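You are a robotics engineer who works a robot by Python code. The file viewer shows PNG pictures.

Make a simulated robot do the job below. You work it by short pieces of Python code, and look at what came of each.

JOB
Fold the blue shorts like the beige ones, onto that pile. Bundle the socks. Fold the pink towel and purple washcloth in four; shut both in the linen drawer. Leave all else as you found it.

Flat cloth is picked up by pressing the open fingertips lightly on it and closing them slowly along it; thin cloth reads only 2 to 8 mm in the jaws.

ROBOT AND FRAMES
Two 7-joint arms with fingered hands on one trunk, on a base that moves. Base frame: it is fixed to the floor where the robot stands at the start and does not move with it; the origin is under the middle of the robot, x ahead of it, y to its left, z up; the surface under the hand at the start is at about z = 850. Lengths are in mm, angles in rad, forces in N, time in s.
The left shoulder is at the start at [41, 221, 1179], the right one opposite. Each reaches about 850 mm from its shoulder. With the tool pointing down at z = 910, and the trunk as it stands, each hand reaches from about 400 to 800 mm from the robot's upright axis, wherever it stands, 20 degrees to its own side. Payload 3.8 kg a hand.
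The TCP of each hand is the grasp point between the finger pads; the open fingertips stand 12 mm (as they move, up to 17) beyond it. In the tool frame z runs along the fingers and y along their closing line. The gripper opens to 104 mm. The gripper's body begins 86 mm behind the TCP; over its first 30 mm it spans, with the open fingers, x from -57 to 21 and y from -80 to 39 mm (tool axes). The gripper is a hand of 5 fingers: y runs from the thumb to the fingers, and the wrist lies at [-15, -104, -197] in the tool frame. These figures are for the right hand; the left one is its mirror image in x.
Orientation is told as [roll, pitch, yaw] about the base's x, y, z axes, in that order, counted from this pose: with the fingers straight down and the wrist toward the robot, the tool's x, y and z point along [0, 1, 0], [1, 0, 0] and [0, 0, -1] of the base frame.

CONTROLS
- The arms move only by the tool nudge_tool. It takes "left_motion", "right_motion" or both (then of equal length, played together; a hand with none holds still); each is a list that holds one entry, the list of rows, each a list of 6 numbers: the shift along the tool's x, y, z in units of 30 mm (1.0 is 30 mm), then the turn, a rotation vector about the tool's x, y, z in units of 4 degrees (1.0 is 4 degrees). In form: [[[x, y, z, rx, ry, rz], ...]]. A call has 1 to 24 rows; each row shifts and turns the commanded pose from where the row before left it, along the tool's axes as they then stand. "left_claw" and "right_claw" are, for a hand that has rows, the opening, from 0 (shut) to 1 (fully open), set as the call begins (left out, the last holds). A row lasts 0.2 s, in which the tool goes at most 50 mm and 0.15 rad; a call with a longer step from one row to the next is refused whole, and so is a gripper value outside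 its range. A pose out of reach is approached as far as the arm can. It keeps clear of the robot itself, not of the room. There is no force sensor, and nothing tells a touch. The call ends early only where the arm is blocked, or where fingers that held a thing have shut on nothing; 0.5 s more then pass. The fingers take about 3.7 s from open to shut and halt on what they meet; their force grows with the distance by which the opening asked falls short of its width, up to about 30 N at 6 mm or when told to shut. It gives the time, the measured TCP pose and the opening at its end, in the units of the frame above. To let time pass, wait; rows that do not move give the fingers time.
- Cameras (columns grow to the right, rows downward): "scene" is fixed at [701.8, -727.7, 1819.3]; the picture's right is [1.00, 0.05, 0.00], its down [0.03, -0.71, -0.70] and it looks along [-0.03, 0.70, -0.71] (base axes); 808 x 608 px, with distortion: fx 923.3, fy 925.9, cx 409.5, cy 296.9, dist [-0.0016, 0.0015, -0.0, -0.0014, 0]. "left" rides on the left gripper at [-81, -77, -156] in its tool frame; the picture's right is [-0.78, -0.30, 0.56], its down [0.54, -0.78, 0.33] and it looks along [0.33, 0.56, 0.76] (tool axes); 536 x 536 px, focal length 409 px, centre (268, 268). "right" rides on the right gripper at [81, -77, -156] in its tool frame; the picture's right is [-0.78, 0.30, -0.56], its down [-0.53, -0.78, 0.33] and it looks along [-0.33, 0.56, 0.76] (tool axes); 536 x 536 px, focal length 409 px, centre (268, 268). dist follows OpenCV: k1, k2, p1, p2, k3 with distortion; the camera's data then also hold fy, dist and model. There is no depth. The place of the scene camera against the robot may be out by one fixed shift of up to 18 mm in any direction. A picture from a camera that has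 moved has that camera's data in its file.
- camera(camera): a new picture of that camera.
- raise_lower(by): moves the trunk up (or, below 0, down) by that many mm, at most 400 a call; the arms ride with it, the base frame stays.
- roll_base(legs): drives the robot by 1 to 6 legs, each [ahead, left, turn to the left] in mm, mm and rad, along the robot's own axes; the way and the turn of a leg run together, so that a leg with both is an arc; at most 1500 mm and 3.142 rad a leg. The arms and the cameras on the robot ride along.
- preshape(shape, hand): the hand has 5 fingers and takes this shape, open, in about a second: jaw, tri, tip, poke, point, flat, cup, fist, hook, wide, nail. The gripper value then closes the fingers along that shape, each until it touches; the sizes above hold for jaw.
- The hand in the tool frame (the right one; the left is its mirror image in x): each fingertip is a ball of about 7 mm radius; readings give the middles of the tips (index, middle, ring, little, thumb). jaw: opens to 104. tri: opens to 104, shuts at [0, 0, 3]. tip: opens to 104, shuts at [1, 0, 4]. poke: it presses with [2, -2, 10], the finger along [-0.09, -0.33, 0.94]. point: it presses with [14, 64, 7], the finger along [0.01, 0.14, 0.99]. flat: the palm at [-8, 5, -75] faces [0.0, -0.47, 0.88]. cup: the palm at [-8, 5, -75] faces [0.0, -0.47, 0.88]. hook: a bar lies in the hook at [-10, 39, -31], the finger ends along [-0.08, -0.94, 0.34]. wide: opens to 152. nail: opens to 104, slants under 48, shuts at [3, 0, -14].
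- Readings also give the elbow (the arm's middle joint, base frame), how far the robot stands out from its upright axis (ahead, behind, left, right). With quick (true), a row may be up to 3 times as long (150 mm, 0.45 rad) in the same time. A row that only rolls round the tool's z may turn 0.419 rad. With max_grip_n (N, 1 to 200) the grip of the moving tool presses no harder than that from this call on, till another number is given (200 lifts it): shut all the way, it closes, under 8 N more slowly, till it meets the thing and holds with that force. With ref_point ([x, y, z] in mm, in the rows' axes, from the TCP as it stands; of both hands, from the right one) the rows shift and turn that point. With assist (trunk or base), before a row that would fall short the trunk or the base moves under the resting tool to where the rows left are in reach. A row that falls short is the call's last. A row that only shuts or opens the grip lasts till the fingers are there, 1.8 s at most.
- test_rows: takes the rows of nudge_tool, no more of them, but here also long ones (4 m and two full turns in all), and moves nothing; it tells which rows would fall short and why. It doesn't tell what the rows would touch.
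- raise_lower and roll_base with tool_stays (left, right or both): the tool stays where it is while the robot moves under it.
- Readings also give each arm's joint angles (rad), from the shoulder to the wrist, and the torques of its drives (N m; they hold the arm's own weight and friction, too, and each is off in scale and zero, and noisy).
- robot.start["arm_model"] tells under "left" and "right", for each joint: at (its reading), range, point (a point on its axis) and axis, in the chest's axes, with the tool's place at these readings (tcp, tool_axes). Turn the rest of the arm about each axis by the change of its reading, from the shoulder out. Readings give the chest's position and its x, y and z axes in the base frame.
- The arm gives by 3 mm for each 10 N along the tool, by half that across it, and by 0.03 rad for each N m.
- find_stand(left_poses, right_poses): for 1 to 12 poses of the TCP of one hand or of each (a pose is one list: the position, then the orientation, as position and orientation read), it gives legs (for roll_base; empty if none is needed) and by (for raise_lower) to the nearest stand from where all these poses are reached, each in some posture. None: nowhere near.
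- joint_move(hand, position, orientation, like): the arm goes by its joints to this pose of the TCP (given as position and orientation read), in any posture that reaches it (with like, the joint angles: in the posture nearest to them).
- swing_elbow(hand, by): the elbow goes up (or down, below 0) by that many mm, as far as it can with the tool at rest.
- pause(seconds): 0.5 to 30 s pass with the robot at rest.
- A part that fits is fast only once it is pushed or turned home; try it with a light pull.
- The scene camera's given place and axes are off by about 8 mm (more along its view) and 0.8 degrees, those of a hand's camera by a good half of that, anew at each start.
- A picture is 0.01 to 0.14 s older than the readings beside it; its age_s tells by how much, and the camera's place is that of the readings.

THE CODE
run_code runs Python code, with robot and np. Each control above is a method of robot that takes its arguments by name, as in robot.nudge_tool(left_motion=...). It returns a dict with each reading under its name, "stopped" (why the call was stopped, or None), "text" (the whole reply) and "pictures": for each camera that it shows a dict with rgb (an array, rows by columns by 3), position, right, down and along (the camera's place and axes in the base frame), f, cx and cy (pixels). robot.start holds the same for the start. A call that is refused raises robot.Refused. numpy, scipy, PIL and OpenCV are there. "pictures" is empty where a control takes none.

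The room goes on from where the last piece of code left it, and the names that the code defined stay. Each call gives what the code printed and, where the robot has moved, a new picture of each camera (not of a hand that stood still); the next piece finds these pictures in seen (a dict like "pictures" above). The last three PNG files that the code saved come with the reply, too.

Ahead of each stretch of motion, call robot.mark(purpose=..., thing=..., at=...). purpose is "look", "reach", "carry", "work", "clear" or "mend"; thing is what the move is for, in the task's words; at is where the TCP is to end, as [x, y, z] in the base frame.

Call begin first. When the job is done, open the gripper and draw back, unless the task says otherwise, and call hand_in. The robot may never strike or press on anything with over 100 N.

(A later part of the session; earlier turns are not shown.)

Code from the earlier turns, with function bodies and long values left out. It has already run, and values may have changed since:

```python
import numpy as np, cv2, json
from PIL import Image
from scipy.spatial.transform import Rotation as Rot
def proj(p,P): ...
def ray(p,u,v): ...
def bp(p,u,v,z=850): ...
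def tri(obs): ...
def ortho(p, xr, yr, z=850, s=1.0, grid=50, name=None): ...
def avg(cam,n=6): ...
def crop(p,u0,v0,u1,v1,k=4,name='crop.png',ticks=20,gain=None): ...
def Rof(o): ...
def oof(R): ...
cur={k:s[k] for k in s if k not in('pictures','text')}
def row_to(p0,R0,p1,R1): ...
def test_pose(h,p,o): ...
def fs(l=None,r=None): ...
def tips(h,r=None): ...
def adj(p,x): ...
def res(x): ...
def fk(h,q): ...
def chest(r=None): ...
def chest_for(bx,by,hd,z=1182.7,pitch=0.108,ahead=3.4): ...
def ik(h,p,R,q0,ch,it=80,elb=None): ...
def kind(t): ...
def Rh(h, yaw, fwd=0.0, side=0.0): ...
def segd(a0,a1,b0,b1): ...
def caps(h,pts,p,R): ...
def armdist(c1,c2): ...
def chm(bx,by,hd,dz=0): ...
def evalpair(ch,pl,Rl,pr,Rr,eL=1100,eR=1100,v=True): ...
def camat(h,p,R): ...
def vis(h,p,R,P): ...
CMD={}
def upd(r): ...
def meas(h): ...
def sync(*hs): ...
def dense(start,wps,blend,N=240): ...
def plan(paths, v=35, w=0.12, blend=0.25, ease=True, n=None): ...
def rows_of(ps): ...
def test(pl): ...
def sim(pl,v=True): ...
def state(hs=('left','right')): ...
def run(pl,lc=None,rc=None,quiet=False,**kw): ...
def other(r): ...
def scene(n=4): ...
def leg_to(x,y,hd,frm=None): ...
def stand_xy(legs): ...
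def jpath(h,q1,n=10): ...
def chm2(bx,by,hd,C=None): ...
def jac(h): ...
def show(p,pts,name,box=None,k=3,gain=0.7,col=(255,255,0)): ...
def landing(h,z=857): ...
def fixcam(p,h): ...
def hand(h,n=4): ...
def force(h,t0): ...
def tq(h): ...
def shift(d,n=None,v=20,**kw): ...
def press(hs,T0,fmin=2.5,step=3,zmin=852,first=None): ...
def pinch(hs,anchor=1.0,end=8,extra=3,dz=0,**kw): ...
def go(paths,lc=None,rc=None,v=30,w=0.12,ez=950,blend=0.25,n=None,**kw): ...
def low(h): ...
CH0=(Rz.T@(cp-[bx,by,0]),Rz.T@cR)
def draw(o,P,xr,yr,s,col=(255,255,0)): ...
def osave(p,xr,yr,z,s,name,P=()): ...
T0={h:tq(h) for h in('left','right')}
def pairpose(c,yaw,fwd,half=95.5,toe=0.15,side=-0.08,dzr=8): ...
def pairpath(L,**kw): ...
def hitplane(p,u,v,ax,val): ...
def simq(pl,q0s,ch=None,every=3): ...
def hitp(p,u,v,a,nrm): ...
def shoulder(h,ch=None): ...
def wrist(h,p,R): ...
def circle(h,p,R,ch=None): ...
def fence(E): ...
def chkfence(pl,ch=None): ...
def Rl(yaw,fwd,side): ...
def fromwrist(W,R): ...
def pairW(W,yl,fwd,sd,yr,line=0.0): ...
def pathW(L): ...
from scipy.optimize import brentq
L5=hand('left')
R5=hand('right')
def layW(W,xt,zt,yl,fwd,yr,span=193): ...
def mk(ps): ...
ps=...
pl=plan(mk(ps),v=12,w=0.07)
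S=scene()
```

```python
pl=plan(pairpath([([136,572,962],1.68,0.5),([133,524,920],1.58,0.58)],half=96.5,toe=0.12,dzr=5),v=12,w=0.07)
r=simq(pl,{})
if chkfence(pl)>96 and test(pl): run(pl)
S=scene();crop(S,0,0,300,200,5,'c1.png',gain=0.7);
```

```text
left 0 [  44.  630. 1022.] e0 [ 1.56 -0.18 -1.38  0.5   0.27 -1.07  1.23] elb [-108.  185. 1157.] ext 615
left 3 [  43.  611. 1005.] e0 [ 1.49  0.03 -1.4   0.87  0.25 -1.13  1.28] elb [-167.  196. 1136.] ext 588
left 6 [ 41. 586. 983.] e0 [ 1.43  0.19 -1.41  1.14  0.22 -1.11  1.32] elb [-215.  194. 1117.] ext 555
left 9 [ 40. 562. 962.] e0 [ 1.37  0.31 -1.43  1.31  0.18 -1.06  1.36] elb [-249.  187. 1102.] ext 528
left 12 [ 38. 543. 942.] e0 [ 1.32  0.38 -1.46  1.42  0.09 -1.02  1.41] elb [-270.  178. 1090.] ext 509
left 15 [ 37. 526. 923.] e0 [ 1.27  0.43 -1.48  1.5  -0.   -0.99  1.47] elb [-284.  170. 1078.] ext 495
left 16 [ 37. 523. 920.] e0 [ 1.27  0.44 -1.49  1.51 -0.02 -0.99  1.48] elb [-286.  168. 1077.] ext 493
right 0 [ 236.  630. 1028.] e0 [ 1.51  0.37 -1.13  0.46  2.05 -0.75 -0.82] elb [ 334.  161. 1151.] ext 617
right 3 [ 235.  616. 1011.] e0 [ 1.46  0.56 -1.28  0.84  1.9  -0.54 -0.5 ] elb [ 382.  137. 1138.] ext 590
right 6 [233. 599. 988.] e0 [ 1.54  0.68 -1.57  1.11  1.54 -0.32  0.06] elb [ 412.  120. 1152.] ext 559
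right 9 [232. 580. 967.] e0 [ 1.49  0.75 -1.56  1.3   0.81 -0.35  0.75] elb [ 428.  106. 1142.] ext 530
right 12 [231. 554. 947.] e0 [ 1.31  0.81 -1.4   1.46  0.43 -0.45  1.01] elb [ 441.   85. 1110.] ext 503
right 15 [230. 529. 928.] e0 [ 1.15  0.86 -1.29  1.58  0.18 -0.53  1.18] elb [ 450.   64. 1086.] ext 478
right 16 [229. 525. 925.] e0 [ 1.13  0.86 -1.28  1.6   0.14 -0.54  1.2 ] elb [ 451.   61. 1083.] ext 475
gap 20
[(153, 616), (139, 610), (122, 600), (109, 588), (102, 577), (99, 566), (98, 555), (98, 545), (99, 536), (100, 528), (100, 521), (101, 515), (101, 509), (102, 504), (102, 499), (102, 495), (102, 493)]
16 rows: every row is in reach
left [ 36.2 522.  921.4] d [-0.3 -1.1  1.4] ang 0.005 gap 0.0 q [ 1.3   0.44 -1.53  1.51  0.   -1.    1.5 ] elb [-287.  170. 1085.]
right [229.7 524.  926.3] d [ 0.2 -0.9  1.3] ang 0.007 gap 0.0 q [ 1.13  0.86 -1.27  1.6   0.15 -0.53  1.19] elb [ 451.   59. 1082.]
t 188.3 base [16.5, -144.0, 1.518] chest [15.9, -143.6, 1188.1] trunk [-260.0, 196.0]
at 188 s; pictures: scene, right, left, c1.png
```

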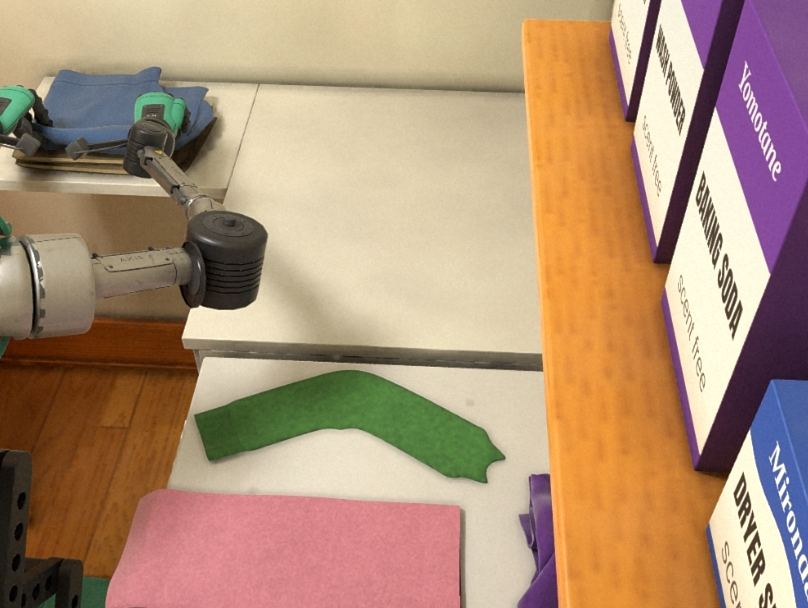

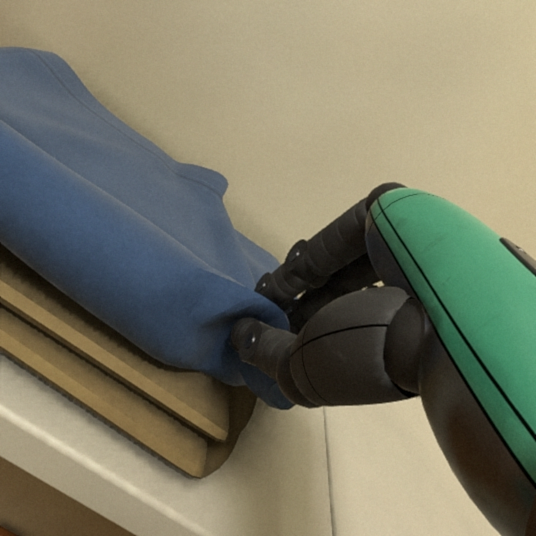

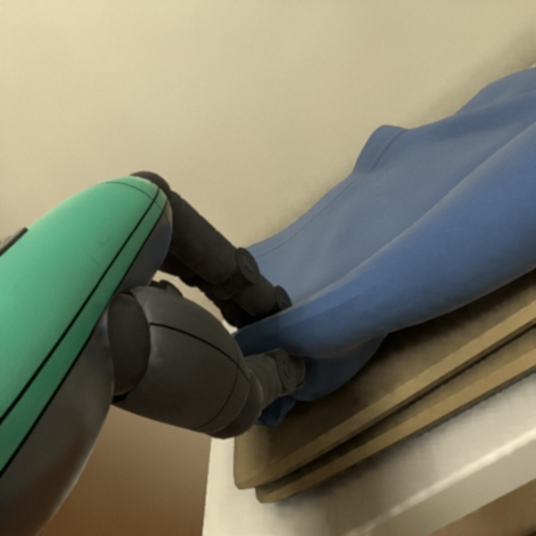

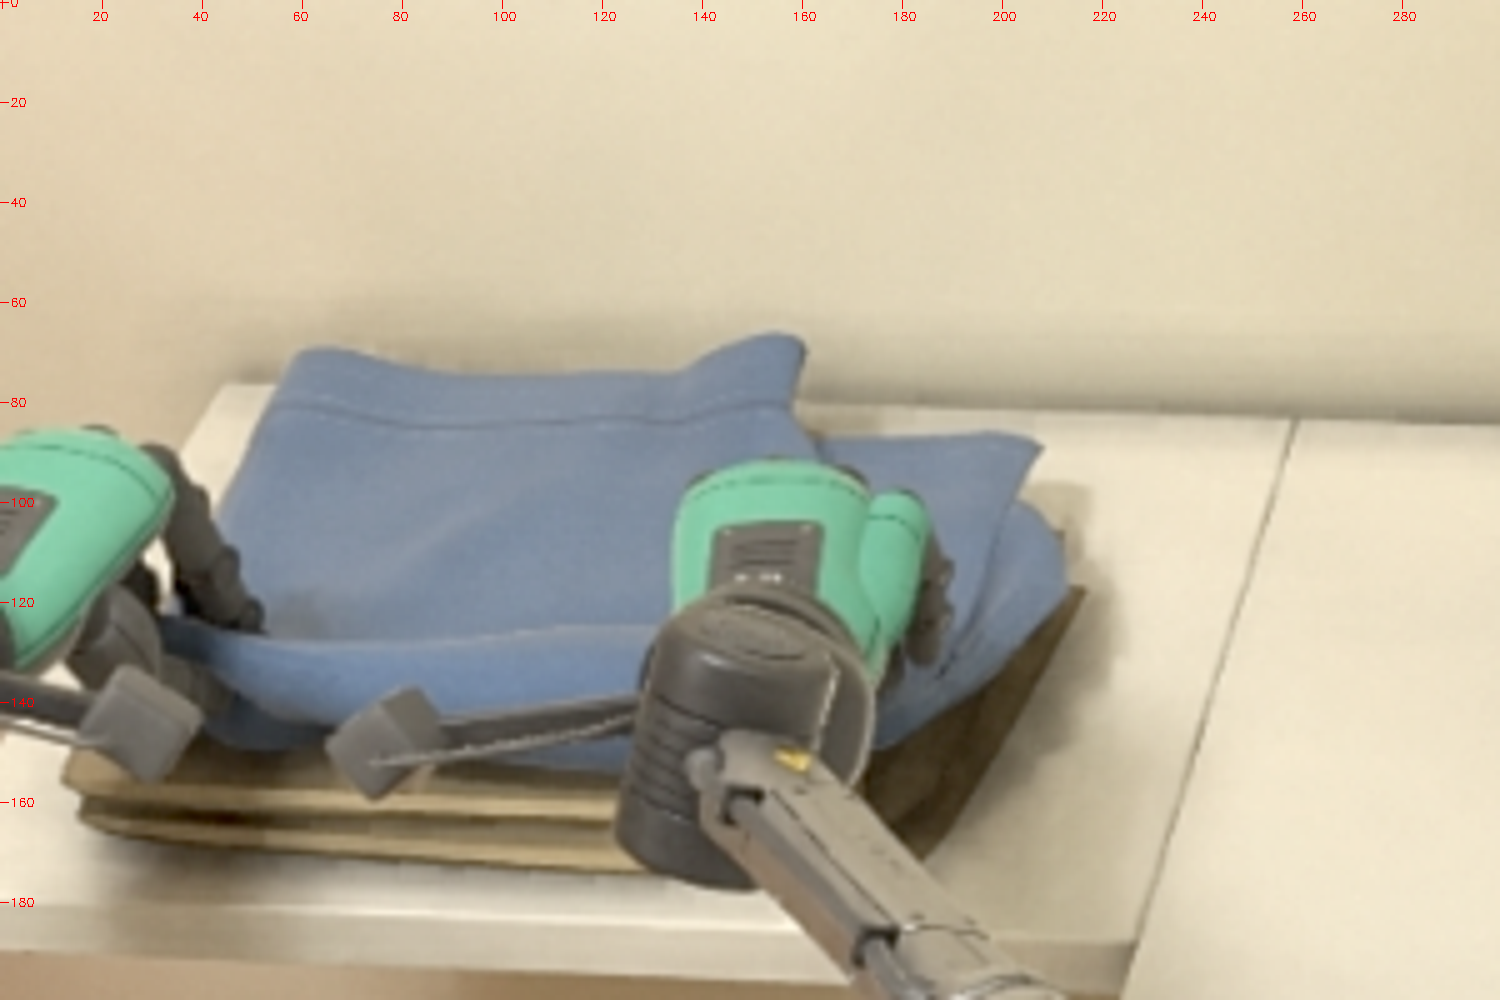

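```python
import inspect
state()
p=scene()
crop(p,0,0,300,260,3,'s.png')
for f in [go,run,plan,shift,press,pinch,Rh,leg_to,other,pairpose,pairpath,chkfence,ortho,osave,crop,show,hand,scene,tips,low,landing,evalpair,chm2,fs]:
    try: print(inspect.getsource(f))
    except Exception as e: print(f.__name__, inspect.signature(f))
```

```text
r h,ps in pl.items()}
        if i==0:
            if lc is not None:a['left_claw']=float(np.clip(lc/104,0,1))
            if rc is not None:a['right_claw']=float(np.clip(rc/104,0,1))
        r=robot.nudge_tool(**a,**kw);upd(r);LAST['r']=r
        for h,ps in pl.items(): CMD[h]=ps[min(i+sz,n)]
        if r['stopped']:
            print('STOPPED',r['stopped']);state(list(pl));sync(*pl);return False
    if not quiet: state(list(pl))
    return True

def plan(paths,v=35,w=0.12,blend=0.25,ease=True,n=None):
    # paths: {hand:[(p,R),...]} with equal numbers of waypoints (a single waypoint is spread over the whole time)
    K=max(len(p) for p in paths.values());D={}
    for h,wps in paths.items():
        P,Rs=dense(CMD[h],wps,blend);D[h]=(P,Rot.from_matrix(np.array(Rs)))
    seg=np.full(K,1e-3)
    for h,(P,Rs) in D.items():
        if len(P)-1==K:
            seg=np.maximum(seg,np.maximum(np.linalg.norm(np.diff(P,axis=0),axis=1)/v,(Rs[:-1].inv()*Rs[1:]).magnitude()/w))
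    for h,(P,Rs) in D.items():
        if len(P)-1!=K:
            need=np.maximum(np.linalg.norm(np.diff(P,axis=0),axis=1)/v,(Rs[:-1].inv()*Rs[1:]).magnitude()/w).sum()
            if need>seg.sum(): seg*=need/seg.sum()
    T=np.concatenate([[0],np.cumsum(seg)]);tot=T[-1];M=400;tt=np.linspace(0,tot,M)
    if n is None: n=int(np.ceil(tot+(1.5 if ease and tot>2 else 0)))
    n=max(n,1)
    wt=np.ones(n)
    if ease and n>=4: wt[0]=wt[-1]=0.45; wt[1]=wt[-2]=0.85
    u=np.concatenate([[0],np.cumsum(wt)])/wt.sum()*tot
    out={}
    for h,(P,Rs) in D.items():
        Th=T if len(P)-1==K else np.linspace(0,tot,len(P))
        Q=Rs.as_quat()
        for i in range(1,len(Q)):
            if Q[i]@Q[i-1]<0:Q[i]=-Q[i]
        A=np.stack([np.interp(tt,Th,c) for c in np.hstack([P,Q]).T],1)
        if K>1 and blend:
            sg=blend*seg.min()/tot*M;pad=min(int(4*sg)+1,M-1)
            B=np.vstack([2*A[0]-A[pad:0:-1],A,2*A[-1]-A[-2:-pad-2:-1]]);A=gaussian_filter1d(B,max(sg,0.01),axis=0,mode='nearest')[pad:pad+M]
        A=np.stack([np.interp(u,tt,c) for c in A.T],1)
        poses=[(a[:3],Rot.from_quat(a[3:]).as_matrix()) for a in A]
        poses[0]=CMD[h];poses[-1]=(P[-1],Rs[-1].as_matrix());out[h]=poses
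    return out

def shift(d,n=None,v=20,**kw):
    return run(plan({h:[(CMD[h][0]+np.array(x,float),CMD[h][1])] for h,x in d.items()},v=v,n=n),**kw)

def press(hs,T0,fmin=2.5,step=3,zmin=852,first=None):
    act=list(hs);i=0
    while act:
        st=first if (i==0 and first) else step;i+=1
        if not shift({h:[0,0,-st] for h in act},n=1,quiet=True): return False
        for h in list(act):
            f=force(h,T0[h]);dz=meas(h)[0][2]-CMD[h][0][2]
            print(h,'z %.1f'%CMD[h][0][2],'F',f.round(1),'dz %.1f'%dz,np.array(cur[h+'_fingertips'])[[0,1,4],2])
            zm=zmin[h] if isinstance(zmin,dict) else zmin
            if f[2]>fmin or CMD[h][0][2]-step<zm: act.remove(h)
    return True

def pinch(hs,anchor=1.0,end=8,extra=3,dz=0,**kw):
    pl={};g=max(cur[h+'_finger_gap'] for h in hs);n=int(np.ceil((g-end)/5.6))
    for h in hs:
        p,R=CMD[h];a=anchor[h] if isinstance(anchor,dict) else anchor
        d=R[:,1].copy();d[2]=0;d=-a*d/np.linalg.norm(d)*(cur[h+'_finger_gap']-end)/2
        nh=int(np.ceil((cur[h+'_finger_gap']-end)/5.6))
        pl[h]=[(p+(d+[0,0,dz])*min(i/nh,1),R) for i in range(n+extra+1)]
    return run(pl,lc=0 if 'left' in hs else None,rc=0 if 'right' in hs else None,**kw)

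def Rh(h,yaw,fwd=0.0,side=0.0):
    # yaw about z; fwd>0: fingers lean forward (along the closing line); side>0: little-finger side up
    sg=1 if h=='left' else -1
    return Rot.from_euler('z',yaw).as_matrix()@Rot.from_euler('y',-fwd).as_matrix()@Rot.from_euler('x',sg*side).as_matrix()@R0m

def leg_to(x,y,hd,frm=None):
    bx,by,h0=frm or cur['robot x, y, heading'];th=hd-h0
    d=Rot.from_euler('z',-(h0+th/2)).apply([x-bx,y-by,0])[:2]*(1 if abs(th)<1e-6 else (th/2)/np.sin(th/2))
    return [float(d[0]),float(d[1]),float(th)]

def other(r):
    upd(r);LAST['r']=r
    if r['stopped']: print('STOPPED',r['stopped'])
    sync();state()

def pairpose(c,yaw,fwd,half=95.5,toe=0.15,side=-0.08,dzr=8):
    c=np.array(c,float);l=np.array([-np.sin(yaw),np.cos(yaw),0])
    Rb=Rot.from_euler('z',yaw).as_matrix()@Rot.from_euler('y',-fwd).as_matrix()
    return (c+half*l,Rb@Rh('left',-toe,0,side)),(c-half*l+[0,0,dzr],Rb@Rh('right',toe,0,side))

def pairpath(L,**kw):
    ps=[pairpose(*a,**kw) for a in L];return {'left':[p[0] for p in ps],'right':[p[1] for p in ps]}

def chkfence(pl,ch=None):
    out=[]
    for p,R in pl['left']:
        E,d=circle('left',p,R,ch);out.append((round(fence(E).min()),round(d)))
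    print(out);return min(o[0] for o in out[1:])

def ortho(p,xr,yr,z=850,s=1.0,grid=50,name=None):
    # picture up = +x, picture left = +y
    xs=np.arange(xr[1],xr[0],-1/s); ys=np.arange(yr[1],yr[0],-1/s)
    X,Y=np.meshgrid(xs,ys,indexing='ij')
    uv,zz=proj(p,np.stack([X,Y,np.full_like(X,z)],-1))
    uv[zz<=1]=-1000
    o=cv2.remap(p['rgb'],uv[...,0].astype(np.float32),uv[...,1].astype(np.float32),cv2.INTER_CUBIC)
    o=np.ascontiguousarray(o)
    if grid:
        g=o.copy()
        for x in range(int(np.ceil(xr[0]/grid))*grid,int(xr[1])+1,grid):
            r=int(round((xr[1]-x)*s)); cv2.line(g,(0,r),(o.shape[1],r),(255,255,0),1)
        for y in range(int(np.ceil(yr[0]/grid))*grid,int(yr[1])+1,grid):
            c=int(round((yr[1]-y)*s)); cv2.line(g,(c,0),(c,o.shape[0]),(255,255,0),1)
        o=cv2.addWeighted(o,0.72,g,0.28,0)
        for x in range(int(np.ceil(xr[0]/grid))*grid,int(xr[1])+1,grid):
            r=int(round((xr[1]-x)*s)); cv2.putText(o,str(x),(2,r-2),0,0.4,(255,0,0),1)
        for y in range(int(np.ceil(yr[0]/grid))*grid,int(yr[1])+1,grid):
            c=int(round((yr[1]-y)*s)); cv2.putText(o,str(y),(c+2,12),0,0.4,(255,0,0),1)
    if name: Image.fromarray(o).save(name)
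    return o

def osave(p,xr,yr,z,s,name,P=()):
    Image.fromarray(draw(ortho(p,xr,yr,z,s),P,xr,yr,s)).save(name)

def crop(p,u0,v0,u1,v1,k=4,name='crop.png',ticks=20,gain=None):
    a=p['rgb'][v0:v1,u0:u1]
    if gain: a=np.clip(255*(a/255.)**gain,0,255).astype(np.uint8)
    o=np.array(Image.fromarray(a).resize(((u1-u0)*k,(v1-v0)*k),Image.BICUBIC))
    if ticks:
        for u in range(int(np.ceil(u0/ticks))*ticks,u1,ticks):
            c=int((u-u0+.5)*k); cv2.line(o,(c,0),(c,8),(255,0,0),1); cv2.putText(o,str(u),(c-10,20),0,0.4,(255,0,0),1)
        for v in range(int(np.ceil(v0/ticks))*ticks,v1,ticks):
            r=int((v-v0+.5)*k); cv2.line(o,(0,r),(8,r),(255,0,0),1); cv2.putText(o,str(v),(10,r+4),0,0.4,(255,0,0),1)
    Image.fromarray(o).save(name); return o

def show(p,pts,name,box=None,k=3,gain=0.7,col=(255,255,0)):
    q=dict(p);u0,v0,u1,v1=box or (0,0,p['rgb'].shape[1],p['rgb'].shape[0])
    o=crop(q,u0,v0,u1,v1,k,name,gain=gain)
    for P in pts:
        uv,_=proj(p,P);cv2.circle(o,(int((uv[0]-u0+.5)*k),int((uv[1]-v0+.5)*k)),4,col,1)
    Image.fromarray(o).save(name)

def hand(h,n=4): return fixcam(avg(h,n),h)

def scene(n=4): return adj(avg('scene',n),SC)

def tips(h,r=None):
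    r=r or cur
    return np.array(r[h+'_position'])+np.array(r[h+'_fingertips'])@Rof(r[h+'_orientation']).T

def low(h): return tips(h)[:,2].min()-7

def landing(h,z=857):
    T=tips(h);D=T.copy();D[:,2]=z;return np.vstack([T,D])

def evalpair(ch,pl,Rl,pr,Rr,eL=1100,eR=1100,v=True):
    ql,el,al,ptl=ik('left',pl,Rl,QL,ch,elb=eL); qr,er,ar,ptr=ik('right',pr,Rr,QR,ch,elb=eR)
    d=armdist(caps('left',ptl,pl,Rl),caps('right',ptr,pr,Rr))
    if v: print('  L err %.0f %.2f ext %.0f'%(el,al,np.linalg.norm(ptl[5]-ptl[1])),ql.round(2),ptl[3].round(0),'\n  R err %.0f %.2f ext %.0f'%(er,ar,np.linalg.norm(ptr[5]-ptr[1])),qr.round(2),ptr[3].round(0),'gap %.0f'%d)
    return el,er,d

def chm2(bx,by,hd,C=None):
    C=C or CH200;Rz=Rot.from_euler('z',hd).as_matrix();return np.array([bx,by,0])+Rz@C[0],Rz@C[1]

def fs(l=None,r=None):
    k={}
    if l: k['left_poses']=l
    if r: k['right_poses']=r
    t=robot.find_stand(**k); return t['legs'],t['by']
at 188 s; pictures: s.png
```

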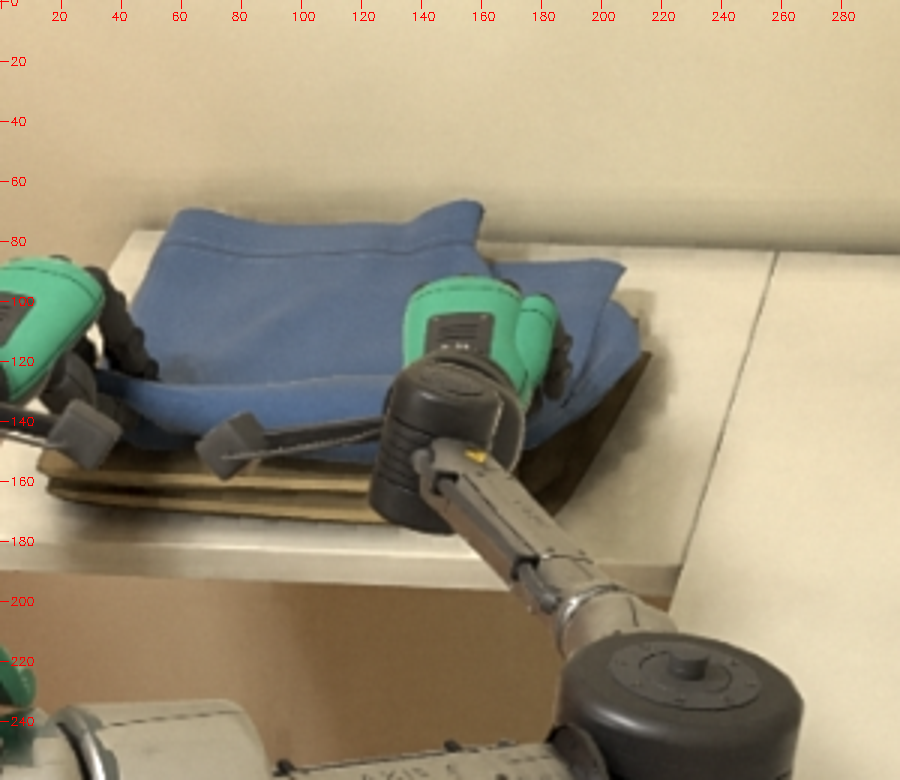

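```python
state()
Image.fromarray(np.hstack([hand('left')['rgb'],hand('right')['rgb']])).save('h.png')
Image.fromarray(p['rgb']).save('s.png')
```

```text
left [ 36.2 522.  921.4] d [-0.3 -1.1  1.4] ang 0.005 gap 0.0 q [ 1.3   0.44 -1.53  1.51  0.   -1.    1.5 ] elb [-287.  170. 1085.]
right [229.7 524.  926.3] d [ 0.2 -0.9  1.3] ang 0.007 gap 0.0 q [ 1.13  0.86 -1.27  1.6   0.15 -0.53  1.19] elb [ 451.   59. 1082.]
t 188.3 base [16.5, -144.0, 1.518] chest [15.9, -143.6, 1188.1] trunk [-260.0, 196.0]
at 188 s; pictures: h.png, s.png
```

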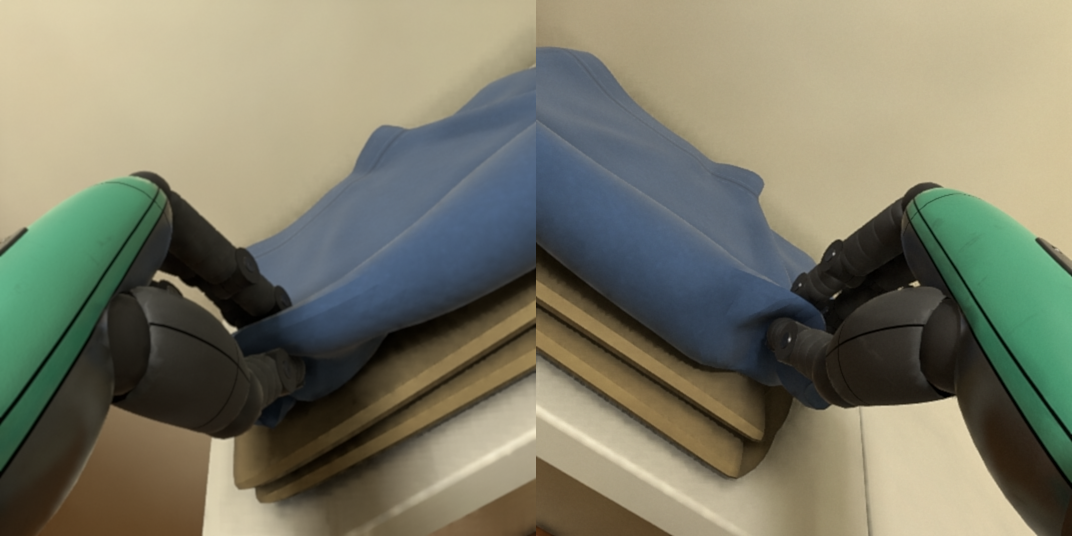

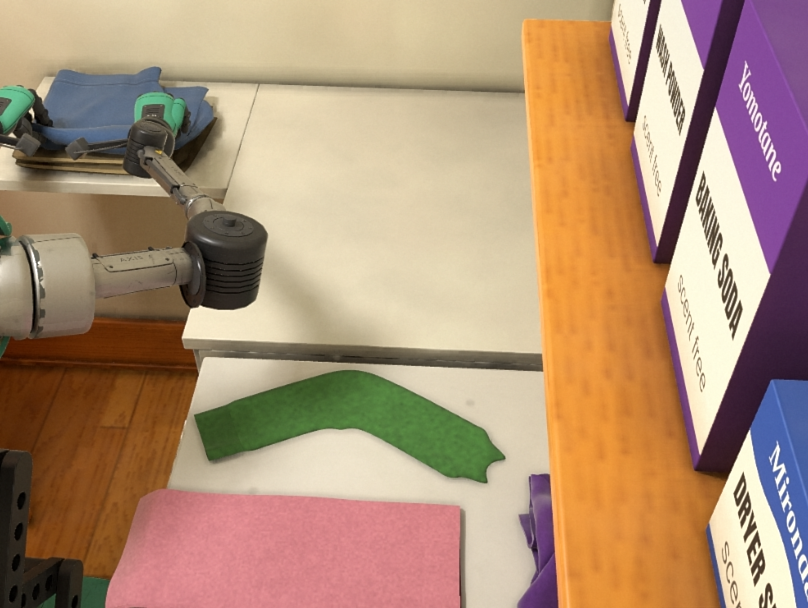

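```python
robot.mark(purpose='carry',thing='blue shorts',at=[133,513,920])
shift({'left':[0,-9,-3],'right':[0,-9,-3]},n=2)
print(tips('left').round(),tips('right').round())
robot.mark(purpose='clear',thing='blue shorts',at=[133,450,1010])
pl={}
for h in ['left','right']:
    p0,R=CMD[h]
    ds=[[0,0,0],[0,0,0],[0,0,1],[0,0,2],[0,0,3],[0,0,5],[0,-1,7],[0,-3,10],[0,-8,17],[0,-16,28],[0,-26,43],[0,-38,60],[0,-48,76],[0,-54,86]]
    pl[h]=[(p0+np.array(d,float),R) for d in ds]
sim(pl);chkfence(pl)
if test(pl): run(pl,lc=50,rc=50)
p=scene();crop(p,0,0,300,260,3,'s.png')
```

```text
left [ 36.5 513.2 917.7] d [-0.  -0.9  0.7] ang 0.007 gap 0.0 q [ 1.29  0.45 -1.53  1.55 -0.01 -1.02  1.51] elb [-290.  168. 1081.]
right [229.2 514.3 923.2] d [-0.3 -1.6  1.2] ang 0.007 gap 0.0 q [ 1.1   0.88 -1.26  1.64  0.12 -0.55  1.21] elb [ 455.   52. 1080.]
t 189.1 base [16.5, -144.0, 1.52] chest [15.8, -143.5, 1188.1] trunk [-260.0, 196.0]
[[ 44. 517. 917.]
 [ 27. 521. 918.]
 [ 10. 517. 917.]
 [ -6. 514. 929.]
 [ 32. 503. 908.]] [[220. 528. 925.]
 [240. 518. 922.]
 [255. 518. 923.]
 [271. 516. 934.]
 [221. 512. 922.]]
left maxerr 0 min elbow z 1081 end q [ 1.38  0.55 -1.47  1.86  0.13 -1.24  1.42] elbow [-318.  167. 1112.] ext 419
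right maxerr 0 min elbow z 1079 end q [ 1.22  1.08 -1.24  1.96  0.33 -0.73  1.14] elbow [ 490.   23. 1121.] ext 394
arm gap 20
[(103, 488), (103, 488), (103, 487), (104, 487), (104, 487), (104, 486), (104, 484), (105, 482), (106, 475), (108, 465), (111, 453), (114, 438), (117, 426), (119, 419)]
13 rows: every row is in reach
left [  35.8  459.3 1003.5] d [-0.7 -0.8  0.5] ang 0.005 gap 50.0 q [ 1.38  0.55 -1.46  1.87  0.12 -1.25  1.42] elb [-318.  167. 1110.]
right [ 229.8  460.4 1009. ] d [ 0.3 -1.5  1. ] ang 0.006 gap 50.0 q [ 1.22  1.09 -1.25  1.97  0.33 -0.72  1.14] elb [ 491.   21. 1122.]
t 193.2 base [16.5, -144.0, 1.52] chest [15.7, -143.6, 1188.3] trunk [-260.0, 196.0]
at 193 s; pictures: scene, right, left, s.png
```

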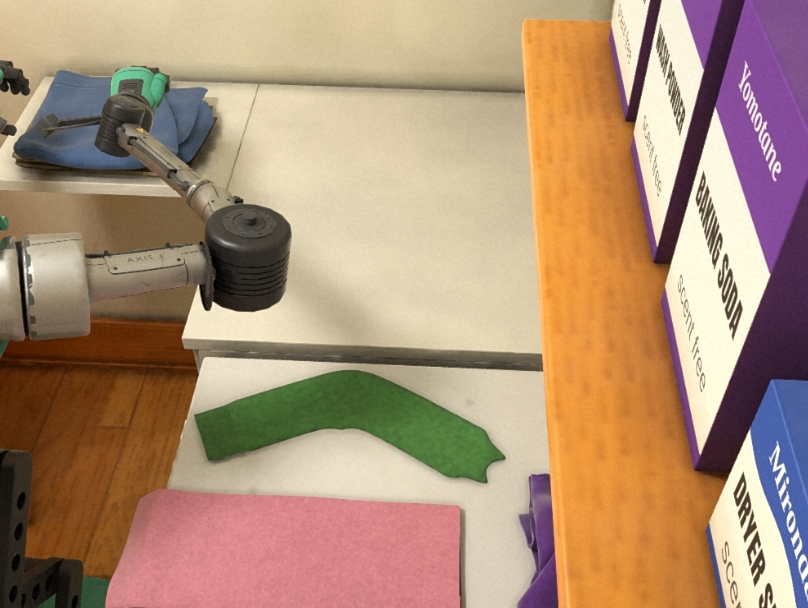

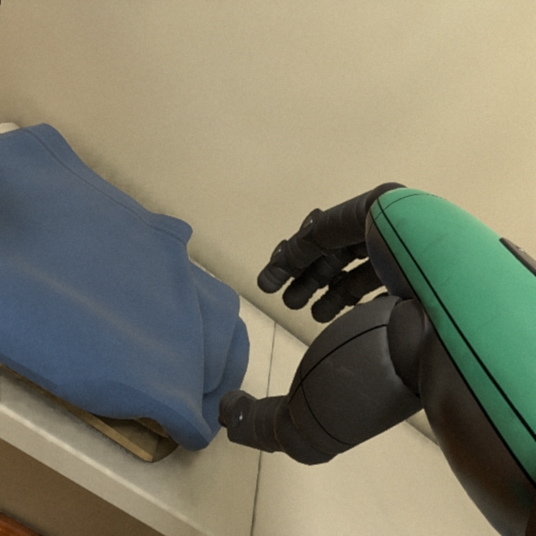

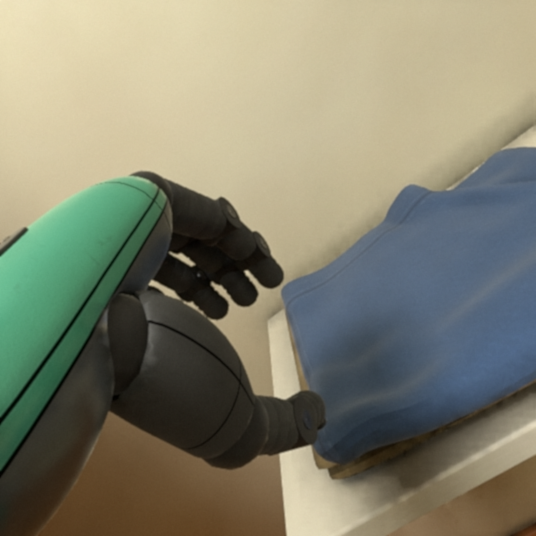

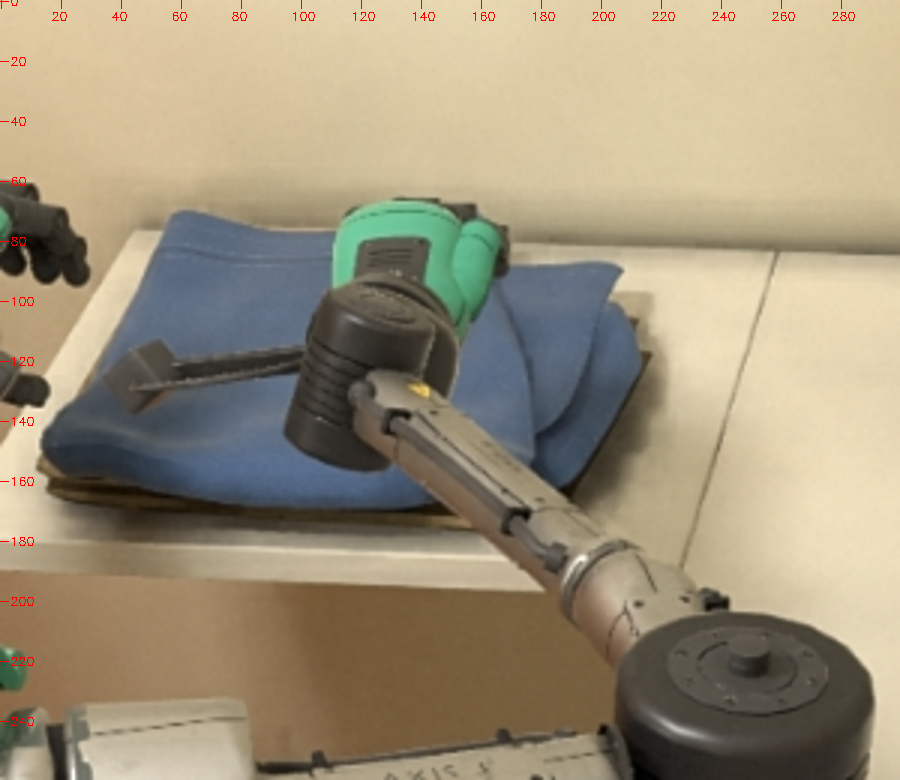

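```python
p=scene(8)
osave(p,(350,850),(-130,130),853,2.0,'o.png')
crop(p,180,350,530,500,3,'s.png',gain=0.7)
for (bx,by,hd) in [(10,-250,-0.3),(10,-290,-0.25),(10,-330,-0.2)]:
    print('pick',bx,by,hd);ch=chm2(bx,by,hd,CH0)
    evalpair(ch,np.array([755,-395,852.]),Rh('left',-0.4,0.3),np.array([440,-388,858.]),Rh('right',0.38,0.05),1100,1100)
for (bx,by,hd) in [(10,20,-0.15),(10,-30,-0.1),(10,30,-0.25)]:
    ch=chm2(bx,by,hd,CH0)
    print('place',bx,by,hd)
    evalpair(ch,np.array([755,-28,860.]),Rh('left',-0.4,0.3),np.array([440,-18,866.]),Rh('right',0.38,0.05),1100,1100)
    evalpair(ch,np.array([755,85,980.]),Rh('left',-0.4,0.3),np.array([440,95,986.]),Rh('right',0.38,0.05),1150,1150)
```

```text
pick 10 -250 -0.3
  L err 0 0.00 ext 599 [ 1.4   0.22 -1.6   0.75  0.69 -0.54  0.96] [ 385. -102. 1099.] 
  R err 0 0.00 ext 386 [ 1.34  0.72 -1.6   2.    0.73 -0.92  0.83] [ 143. -704. 1100.] gap 107
pick 10 -290 -0.25
  L err 0 0.00 ext 593 [ 1.4   0.27 -1.61  0.82  0.72 -0.52  0.92] [ 379. -109. 1100.] 
  R err 0 0.00 ext 381 [ 1.35  0.67 -1.63  2.02  0.67 -0.98  0.96] [ 178. -727. 1100.] gap 107
pick 10 -330 -0.2
  L err 0 0.00 ext 589 [ 1.39  0.3  -1.61  0.86  0.76 -0.49  0.85] [ 369. -120. 1100.] 
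  R err 0 0.00 ext 381 [ 1.37  0.6  -1.66  2.02  0.62 -1.04  1.08] [ 212. -744. 1100.] gap 107
place 10 20 -0.15
  L err 0 0.00 ext 592 [ 1.39  0.27 -1.57  0.83  0.82 -0.49  0.74] [ 359.  237. 1100.] 
  R err 0 0.00 ext 374 [ 1.37  0.6  -1.64  2.05  0.61 -1.1   1.12] [ 233. -383. 1100.] gap 105
  L err 0 0.00 ext 545 [ 1.54  0.66 -1.48  1.21  1.07 -0.66  0.49] [ 344.  347. 1150.] 
  R err 0 0.00 ext 410 [ 1.56  0.23 -1.49  1.9   0.85 -1.37  1.17] [ 293. -286. 1150.] gap 94
place 10 -30 -0.1
  L err 0 0.00 ext 589 [ 1.39  0.32 -1.56  0.86  0.92 -0.45  0.61] [ 346.  218. 1100.] 
  R err 0 0.00 ext 385 [ 1.38  0.49 -1.67  2.    0.59 -1.17  1.23] [ 270. -393. 1100.] gap 100
  L err 0 0.00 ext 551 [ 1.54  0.67 -1.47  1.16  1.21 -0.62  0.32] [ 326.  317. 1150.] 
  R err 0 0.00 ext 433 [ 1.56  0.11 -1.49  1.8   0.83 -1.41  1.22] [ 313. -288. 1150.] gap 81
place 10 30 -0.25
  L err 0 0.00 ext 574 [ 1.38  0.43 -1.55  0.99  0.7  -0.54  0.89] [ 378.  261. 1100.] 
  R err 0 0.00 ext 391 [ 1.38  0.51 -1.65  1.98  0.65 -1.06  1.05] [ 209. -374. 1100.] gap 108
  L err 0 0.00 ext 525 [ 1.52  0.81 -1.46  1.33  1.   -0.68  0.59] [ 358.  365. 1150.] 
  R err 0 0.00 ext 422 [ 1.56  0.15 -1.49  1.85  0.87 -1.33  1.11] [ 268. -282. 1150.] gap 100
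at 193 s; pictures: o.png, s.png
```

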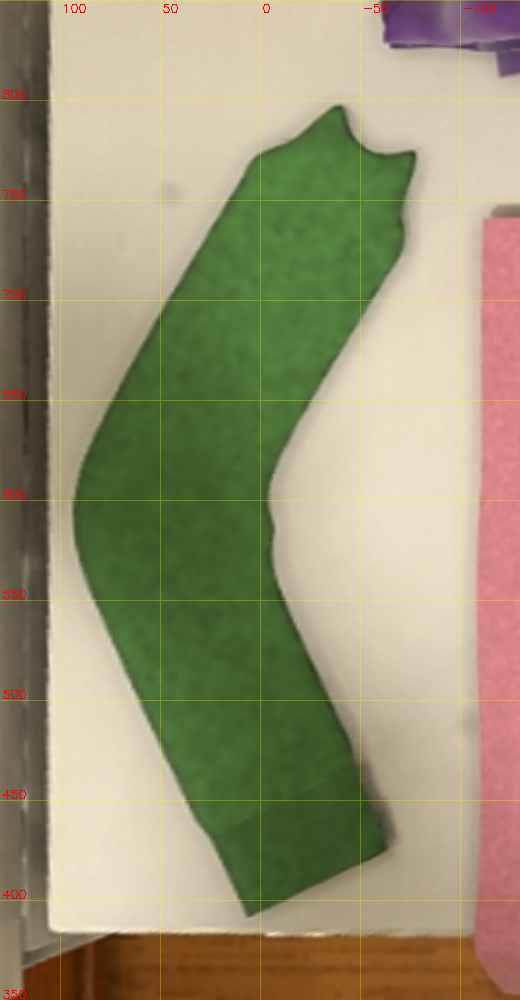

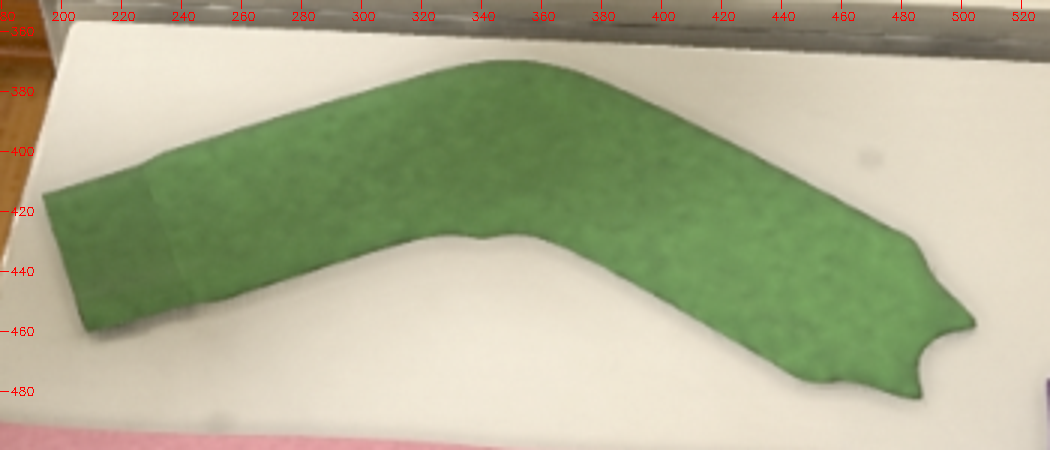

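```python
robot.mark(purpose='reach',thing='socks',at=[597,-430,1005])
l1=leg_to(-5,-265,1.25);l2=leg_to(8,-280,-0.25,frm=(-5,-265,1.25))
print(l1,l2)
other(robot.roll_base(legs=[l1,l2]))
pL=hand('left');pR=hand('right');p=scene()
osave(pL,(350,950),(-560,-100),853,1.5,'oL.png');osave(pR,(350,950),(-760,-250),853,1.5,'oR.png')
crop(p,0,0,300,260,3,'s.png')
```

```text
[-123.26327360033805, -1.2259820387407139, -0.27] [4.64013030747485, -21.341513534470497, -1.5]
left [ 591.7 -421.3 1003.9] d [0. 0. 0.] ang 0.000 gap 50.0 q [ 1.38  0.55 -1.46  1.87  0.12 -1.25  1.42] elb [ 378.  -15. 1110.]
right [ 554.6 -611.3 1009.3] d [0. 0. 0.] ang 0.000 gap 50.0 q [ 1.22  1.08 -1.25  1.97  0.33 -0.73  1.14] elb [  71. -777. 1122.]
t 198.3 base [5.7, -277.3, -0.256] chest [6.5, -278.6, 1188.4] trunk [-260.0, 196.0]
at 198 s; pictures: scene, right, left, oL.png, oR.png, s.png
```

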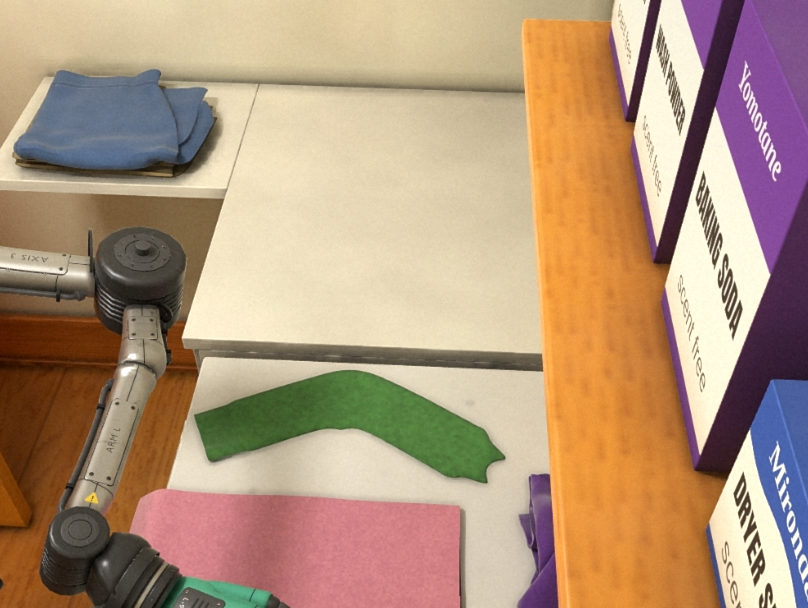

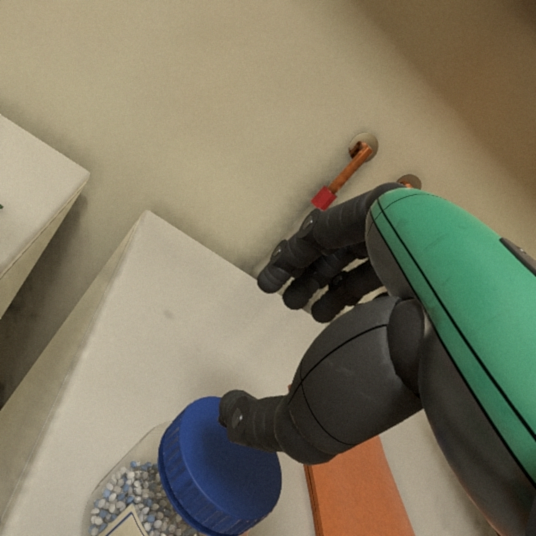

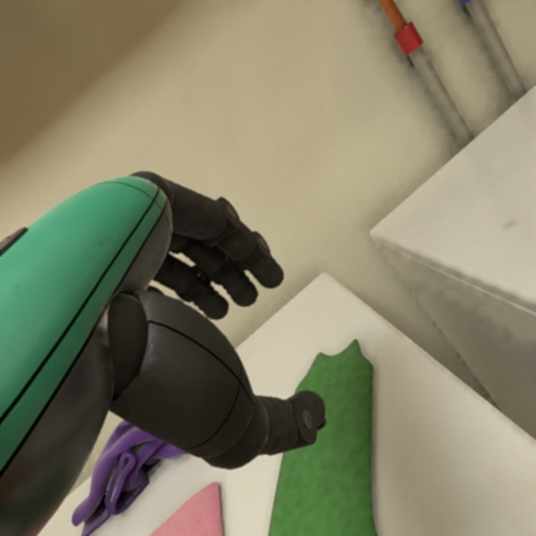

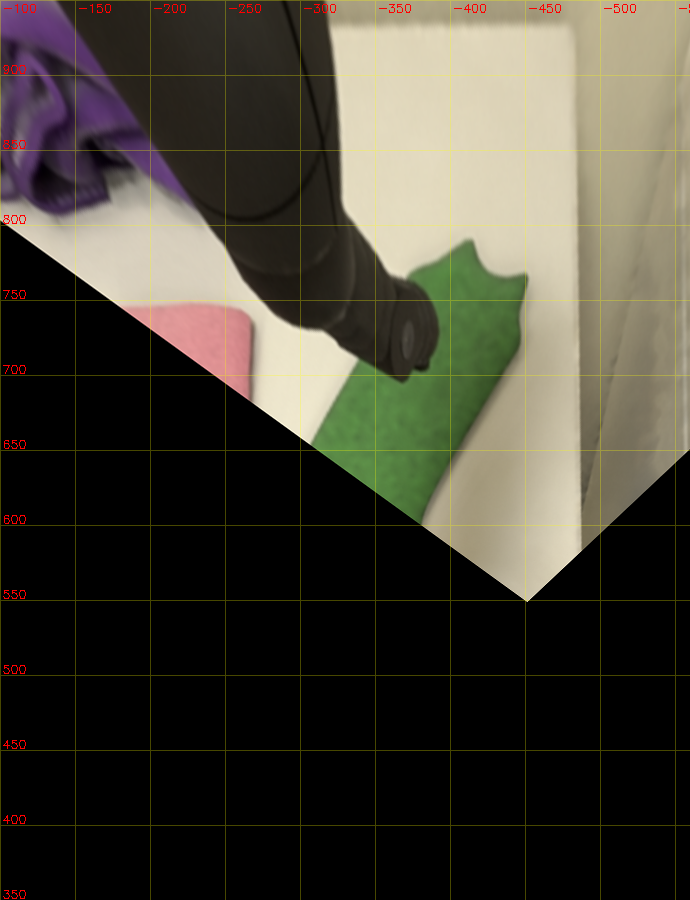

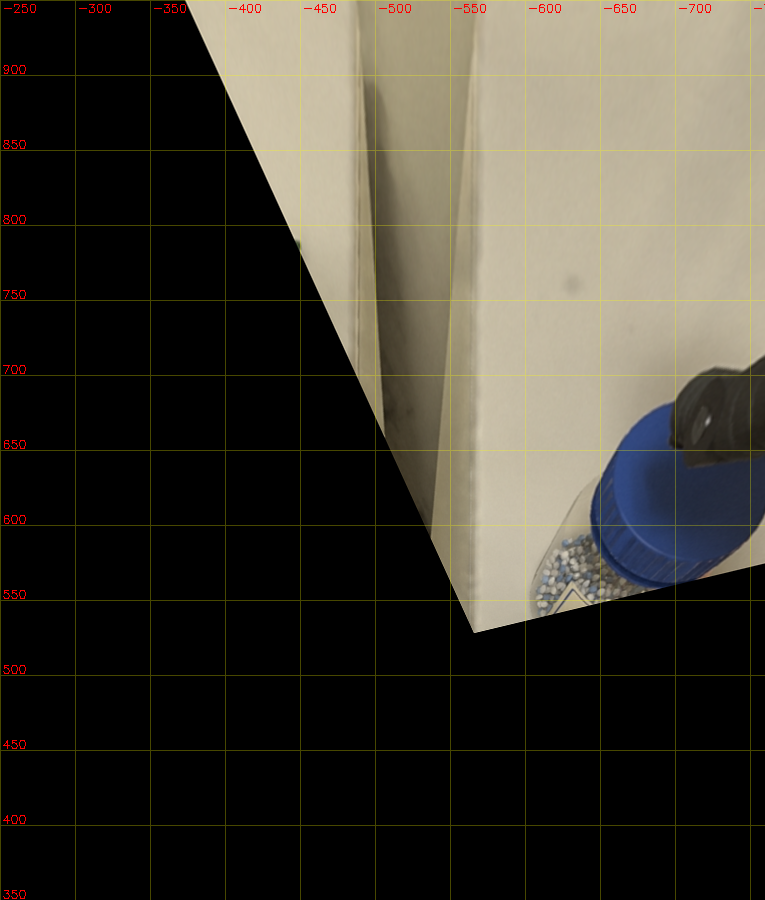

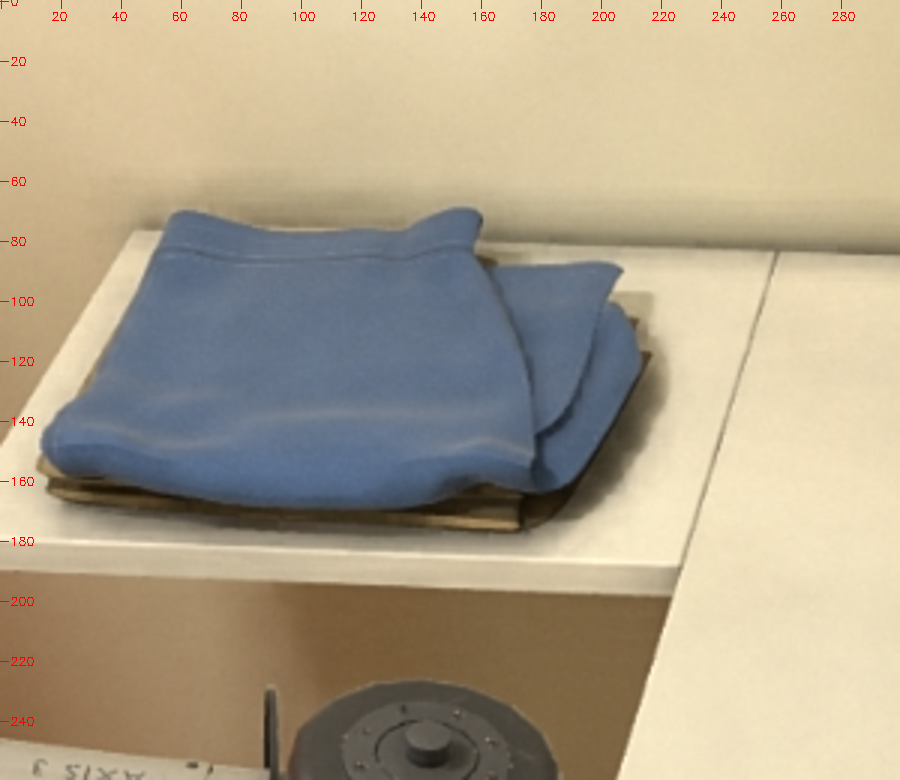

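```python
RL=Rh('left',-0.5,0.25,-0.03);RR=Rh('right',0.42,0.05,-0.03)
robot.mark(purpose='reach',thing='socks',at=[440,-385,920])
def mid(R1,R2,t): return Rot.from_matrix(R1).__mul__(Rot.from_rotvec((Rot.from_matrix(R1).inv()*Rot.from_matrix(R2)).as_rotvec()*t)).as_matrix()
paths={'left':[(np.array([650,-405,1000.]),mid(CMD['left'][1],RL,0.3)),(np.array([705,-400,965.]),mid(CMD['left'][1],RL,0.7)),(np.array([722,-400,915.]),RL)],
 'right':[(np.array([515,-560,1035.]),mid(CMD['right'][1],RR,0.15)),(np.array([450,-460,1010.]),mid(CMD['right'][1],RR,0.6)),(np.array([425,-388,925.]),RR)]}
pl=plan(paths,v=30,w=0.1);r=simq(pl,{});test(pl)
```

```text
left 0 [ 592. -421. 1004.] e0 [ 1.37  0.55 -1.46  1.87  0.12 -1.25  1.42] elb [ 378.  -15. 1110.] ext 417
left 3 [ 645. -407.  999.] e0 [ 1.42  0.58 -1.43  1.69  0.32 -1.04  1.26] elb [ 380.   -9. 1123.] ext 457
left 6 [ 688. -402.  976.] e0 [ 1.45  0.53 -1.45  1.45  0.53 -0.86  1.08] elb [ 384.  -24. 1129.] ext 504
left 9 [ 712. -400.  944.] e0 [ 1.45  0.46 -1.47  1.24  0.72 -0.75  0.88] elb [ 387.  -45. 1127.] ext 540
left 12 [ 722. -400.  915.] e0 [ 1.44  0.39 -1.49  1.08  0.85 -0.68  0.73] elb [ 387.  -63. 1121.] ext 562
right 0 [ 555. -611. 1009.] e0 [ 1.22  1.08 -1.25  1.97  0.32 -0.73  1.14] elb [  72. -777. 1122.] ext 393
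right 3 [ 517. -562. 1031.] e0 [ 1.3   1.1  -1.26  2.13  0.5  -0.87  1.05] elb [  71. -780. 1136.] ext 353
right 6 [ 471. -492. 1018.] e0 [ 1.36  1.03 -1.29  2.24  0.7  -1.01  0.94] elb [  91. -774. 1139.] ext 325
right 9 [ 440. -430.  974.] e0 [ 1.36  0.89 -1.36  2.23  0.8  -1.07  0.86] elb [ 126. -755. 1127.] ext 328
right 12 [ 425. -388.  925.] e0 [ 1.32  0.76 -1.43  2.14  0.85 -1.07  0.79] elb [ 154. -733. 1109.] ext 351
gap 20
12 rows: every row is in reach
at 198 s; pictures: scene
```

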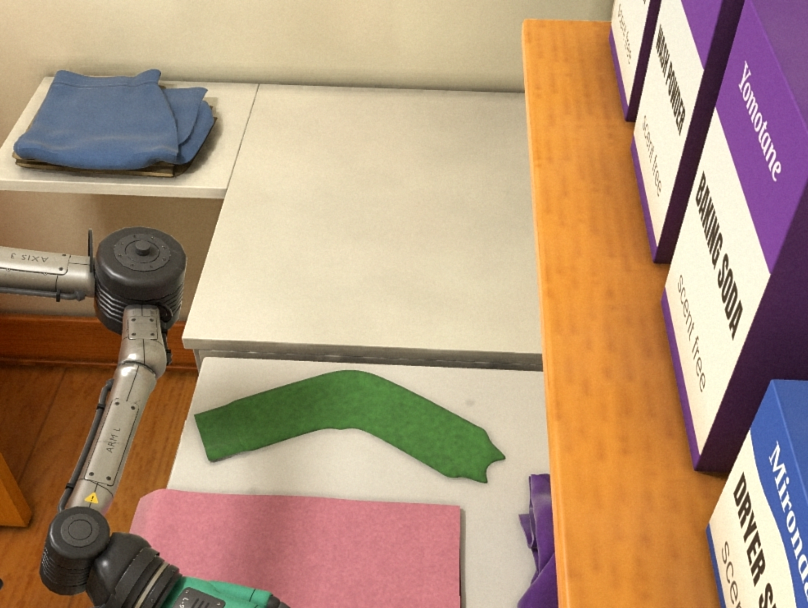

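```python
print([round(armdist(a[3],b[3])) for a,b in zip(r['left'],r['right'])])
if min(armdist(a[3],b[3]) for a,b in zip(r['left'],r['right']))>15:
    run(pl,lc=60,rc=52)
    pL=hand('left');pR=hand('right')
    osave(pL,(600,850),(-520,-280),853,2.5,'oL.png');osave(pR,(340,640),(-500,-240),853,2.5,'oR.png')
    crop(pR,0,200,400,536,3,'c.png',gain=0.7)
```

```text
[20, 23, 41, 71, 62, 49, 45, 51, 61, 70, 80, 88, 94]
left [ 722.  -400.6  914.8] d [ 0.  -0.6 -0.2] ang 0.002 gap 59.9 q [ 1.42  0.39 -1.46  1.08  0.85 -0.69  0.72] elb [ 386.  -63. 1119.]
right [ 425.1 -388.4  925.1] d [ 0.1 -0.4  0.1] ang 0.001 gap 51.2 q [ 1.3   0.76 -1.41  2.14  0.85 -1.08  0.78] elb [ 154. -732. 1106.]
t 201.2 base [5.7, -277.3, -0.256] chest [6.1, -279.0, 1189.2] trunk [-260.0, 196.0]
at 201 s; pictures: scene, right, left, oL.png, oR.png, c.png
```

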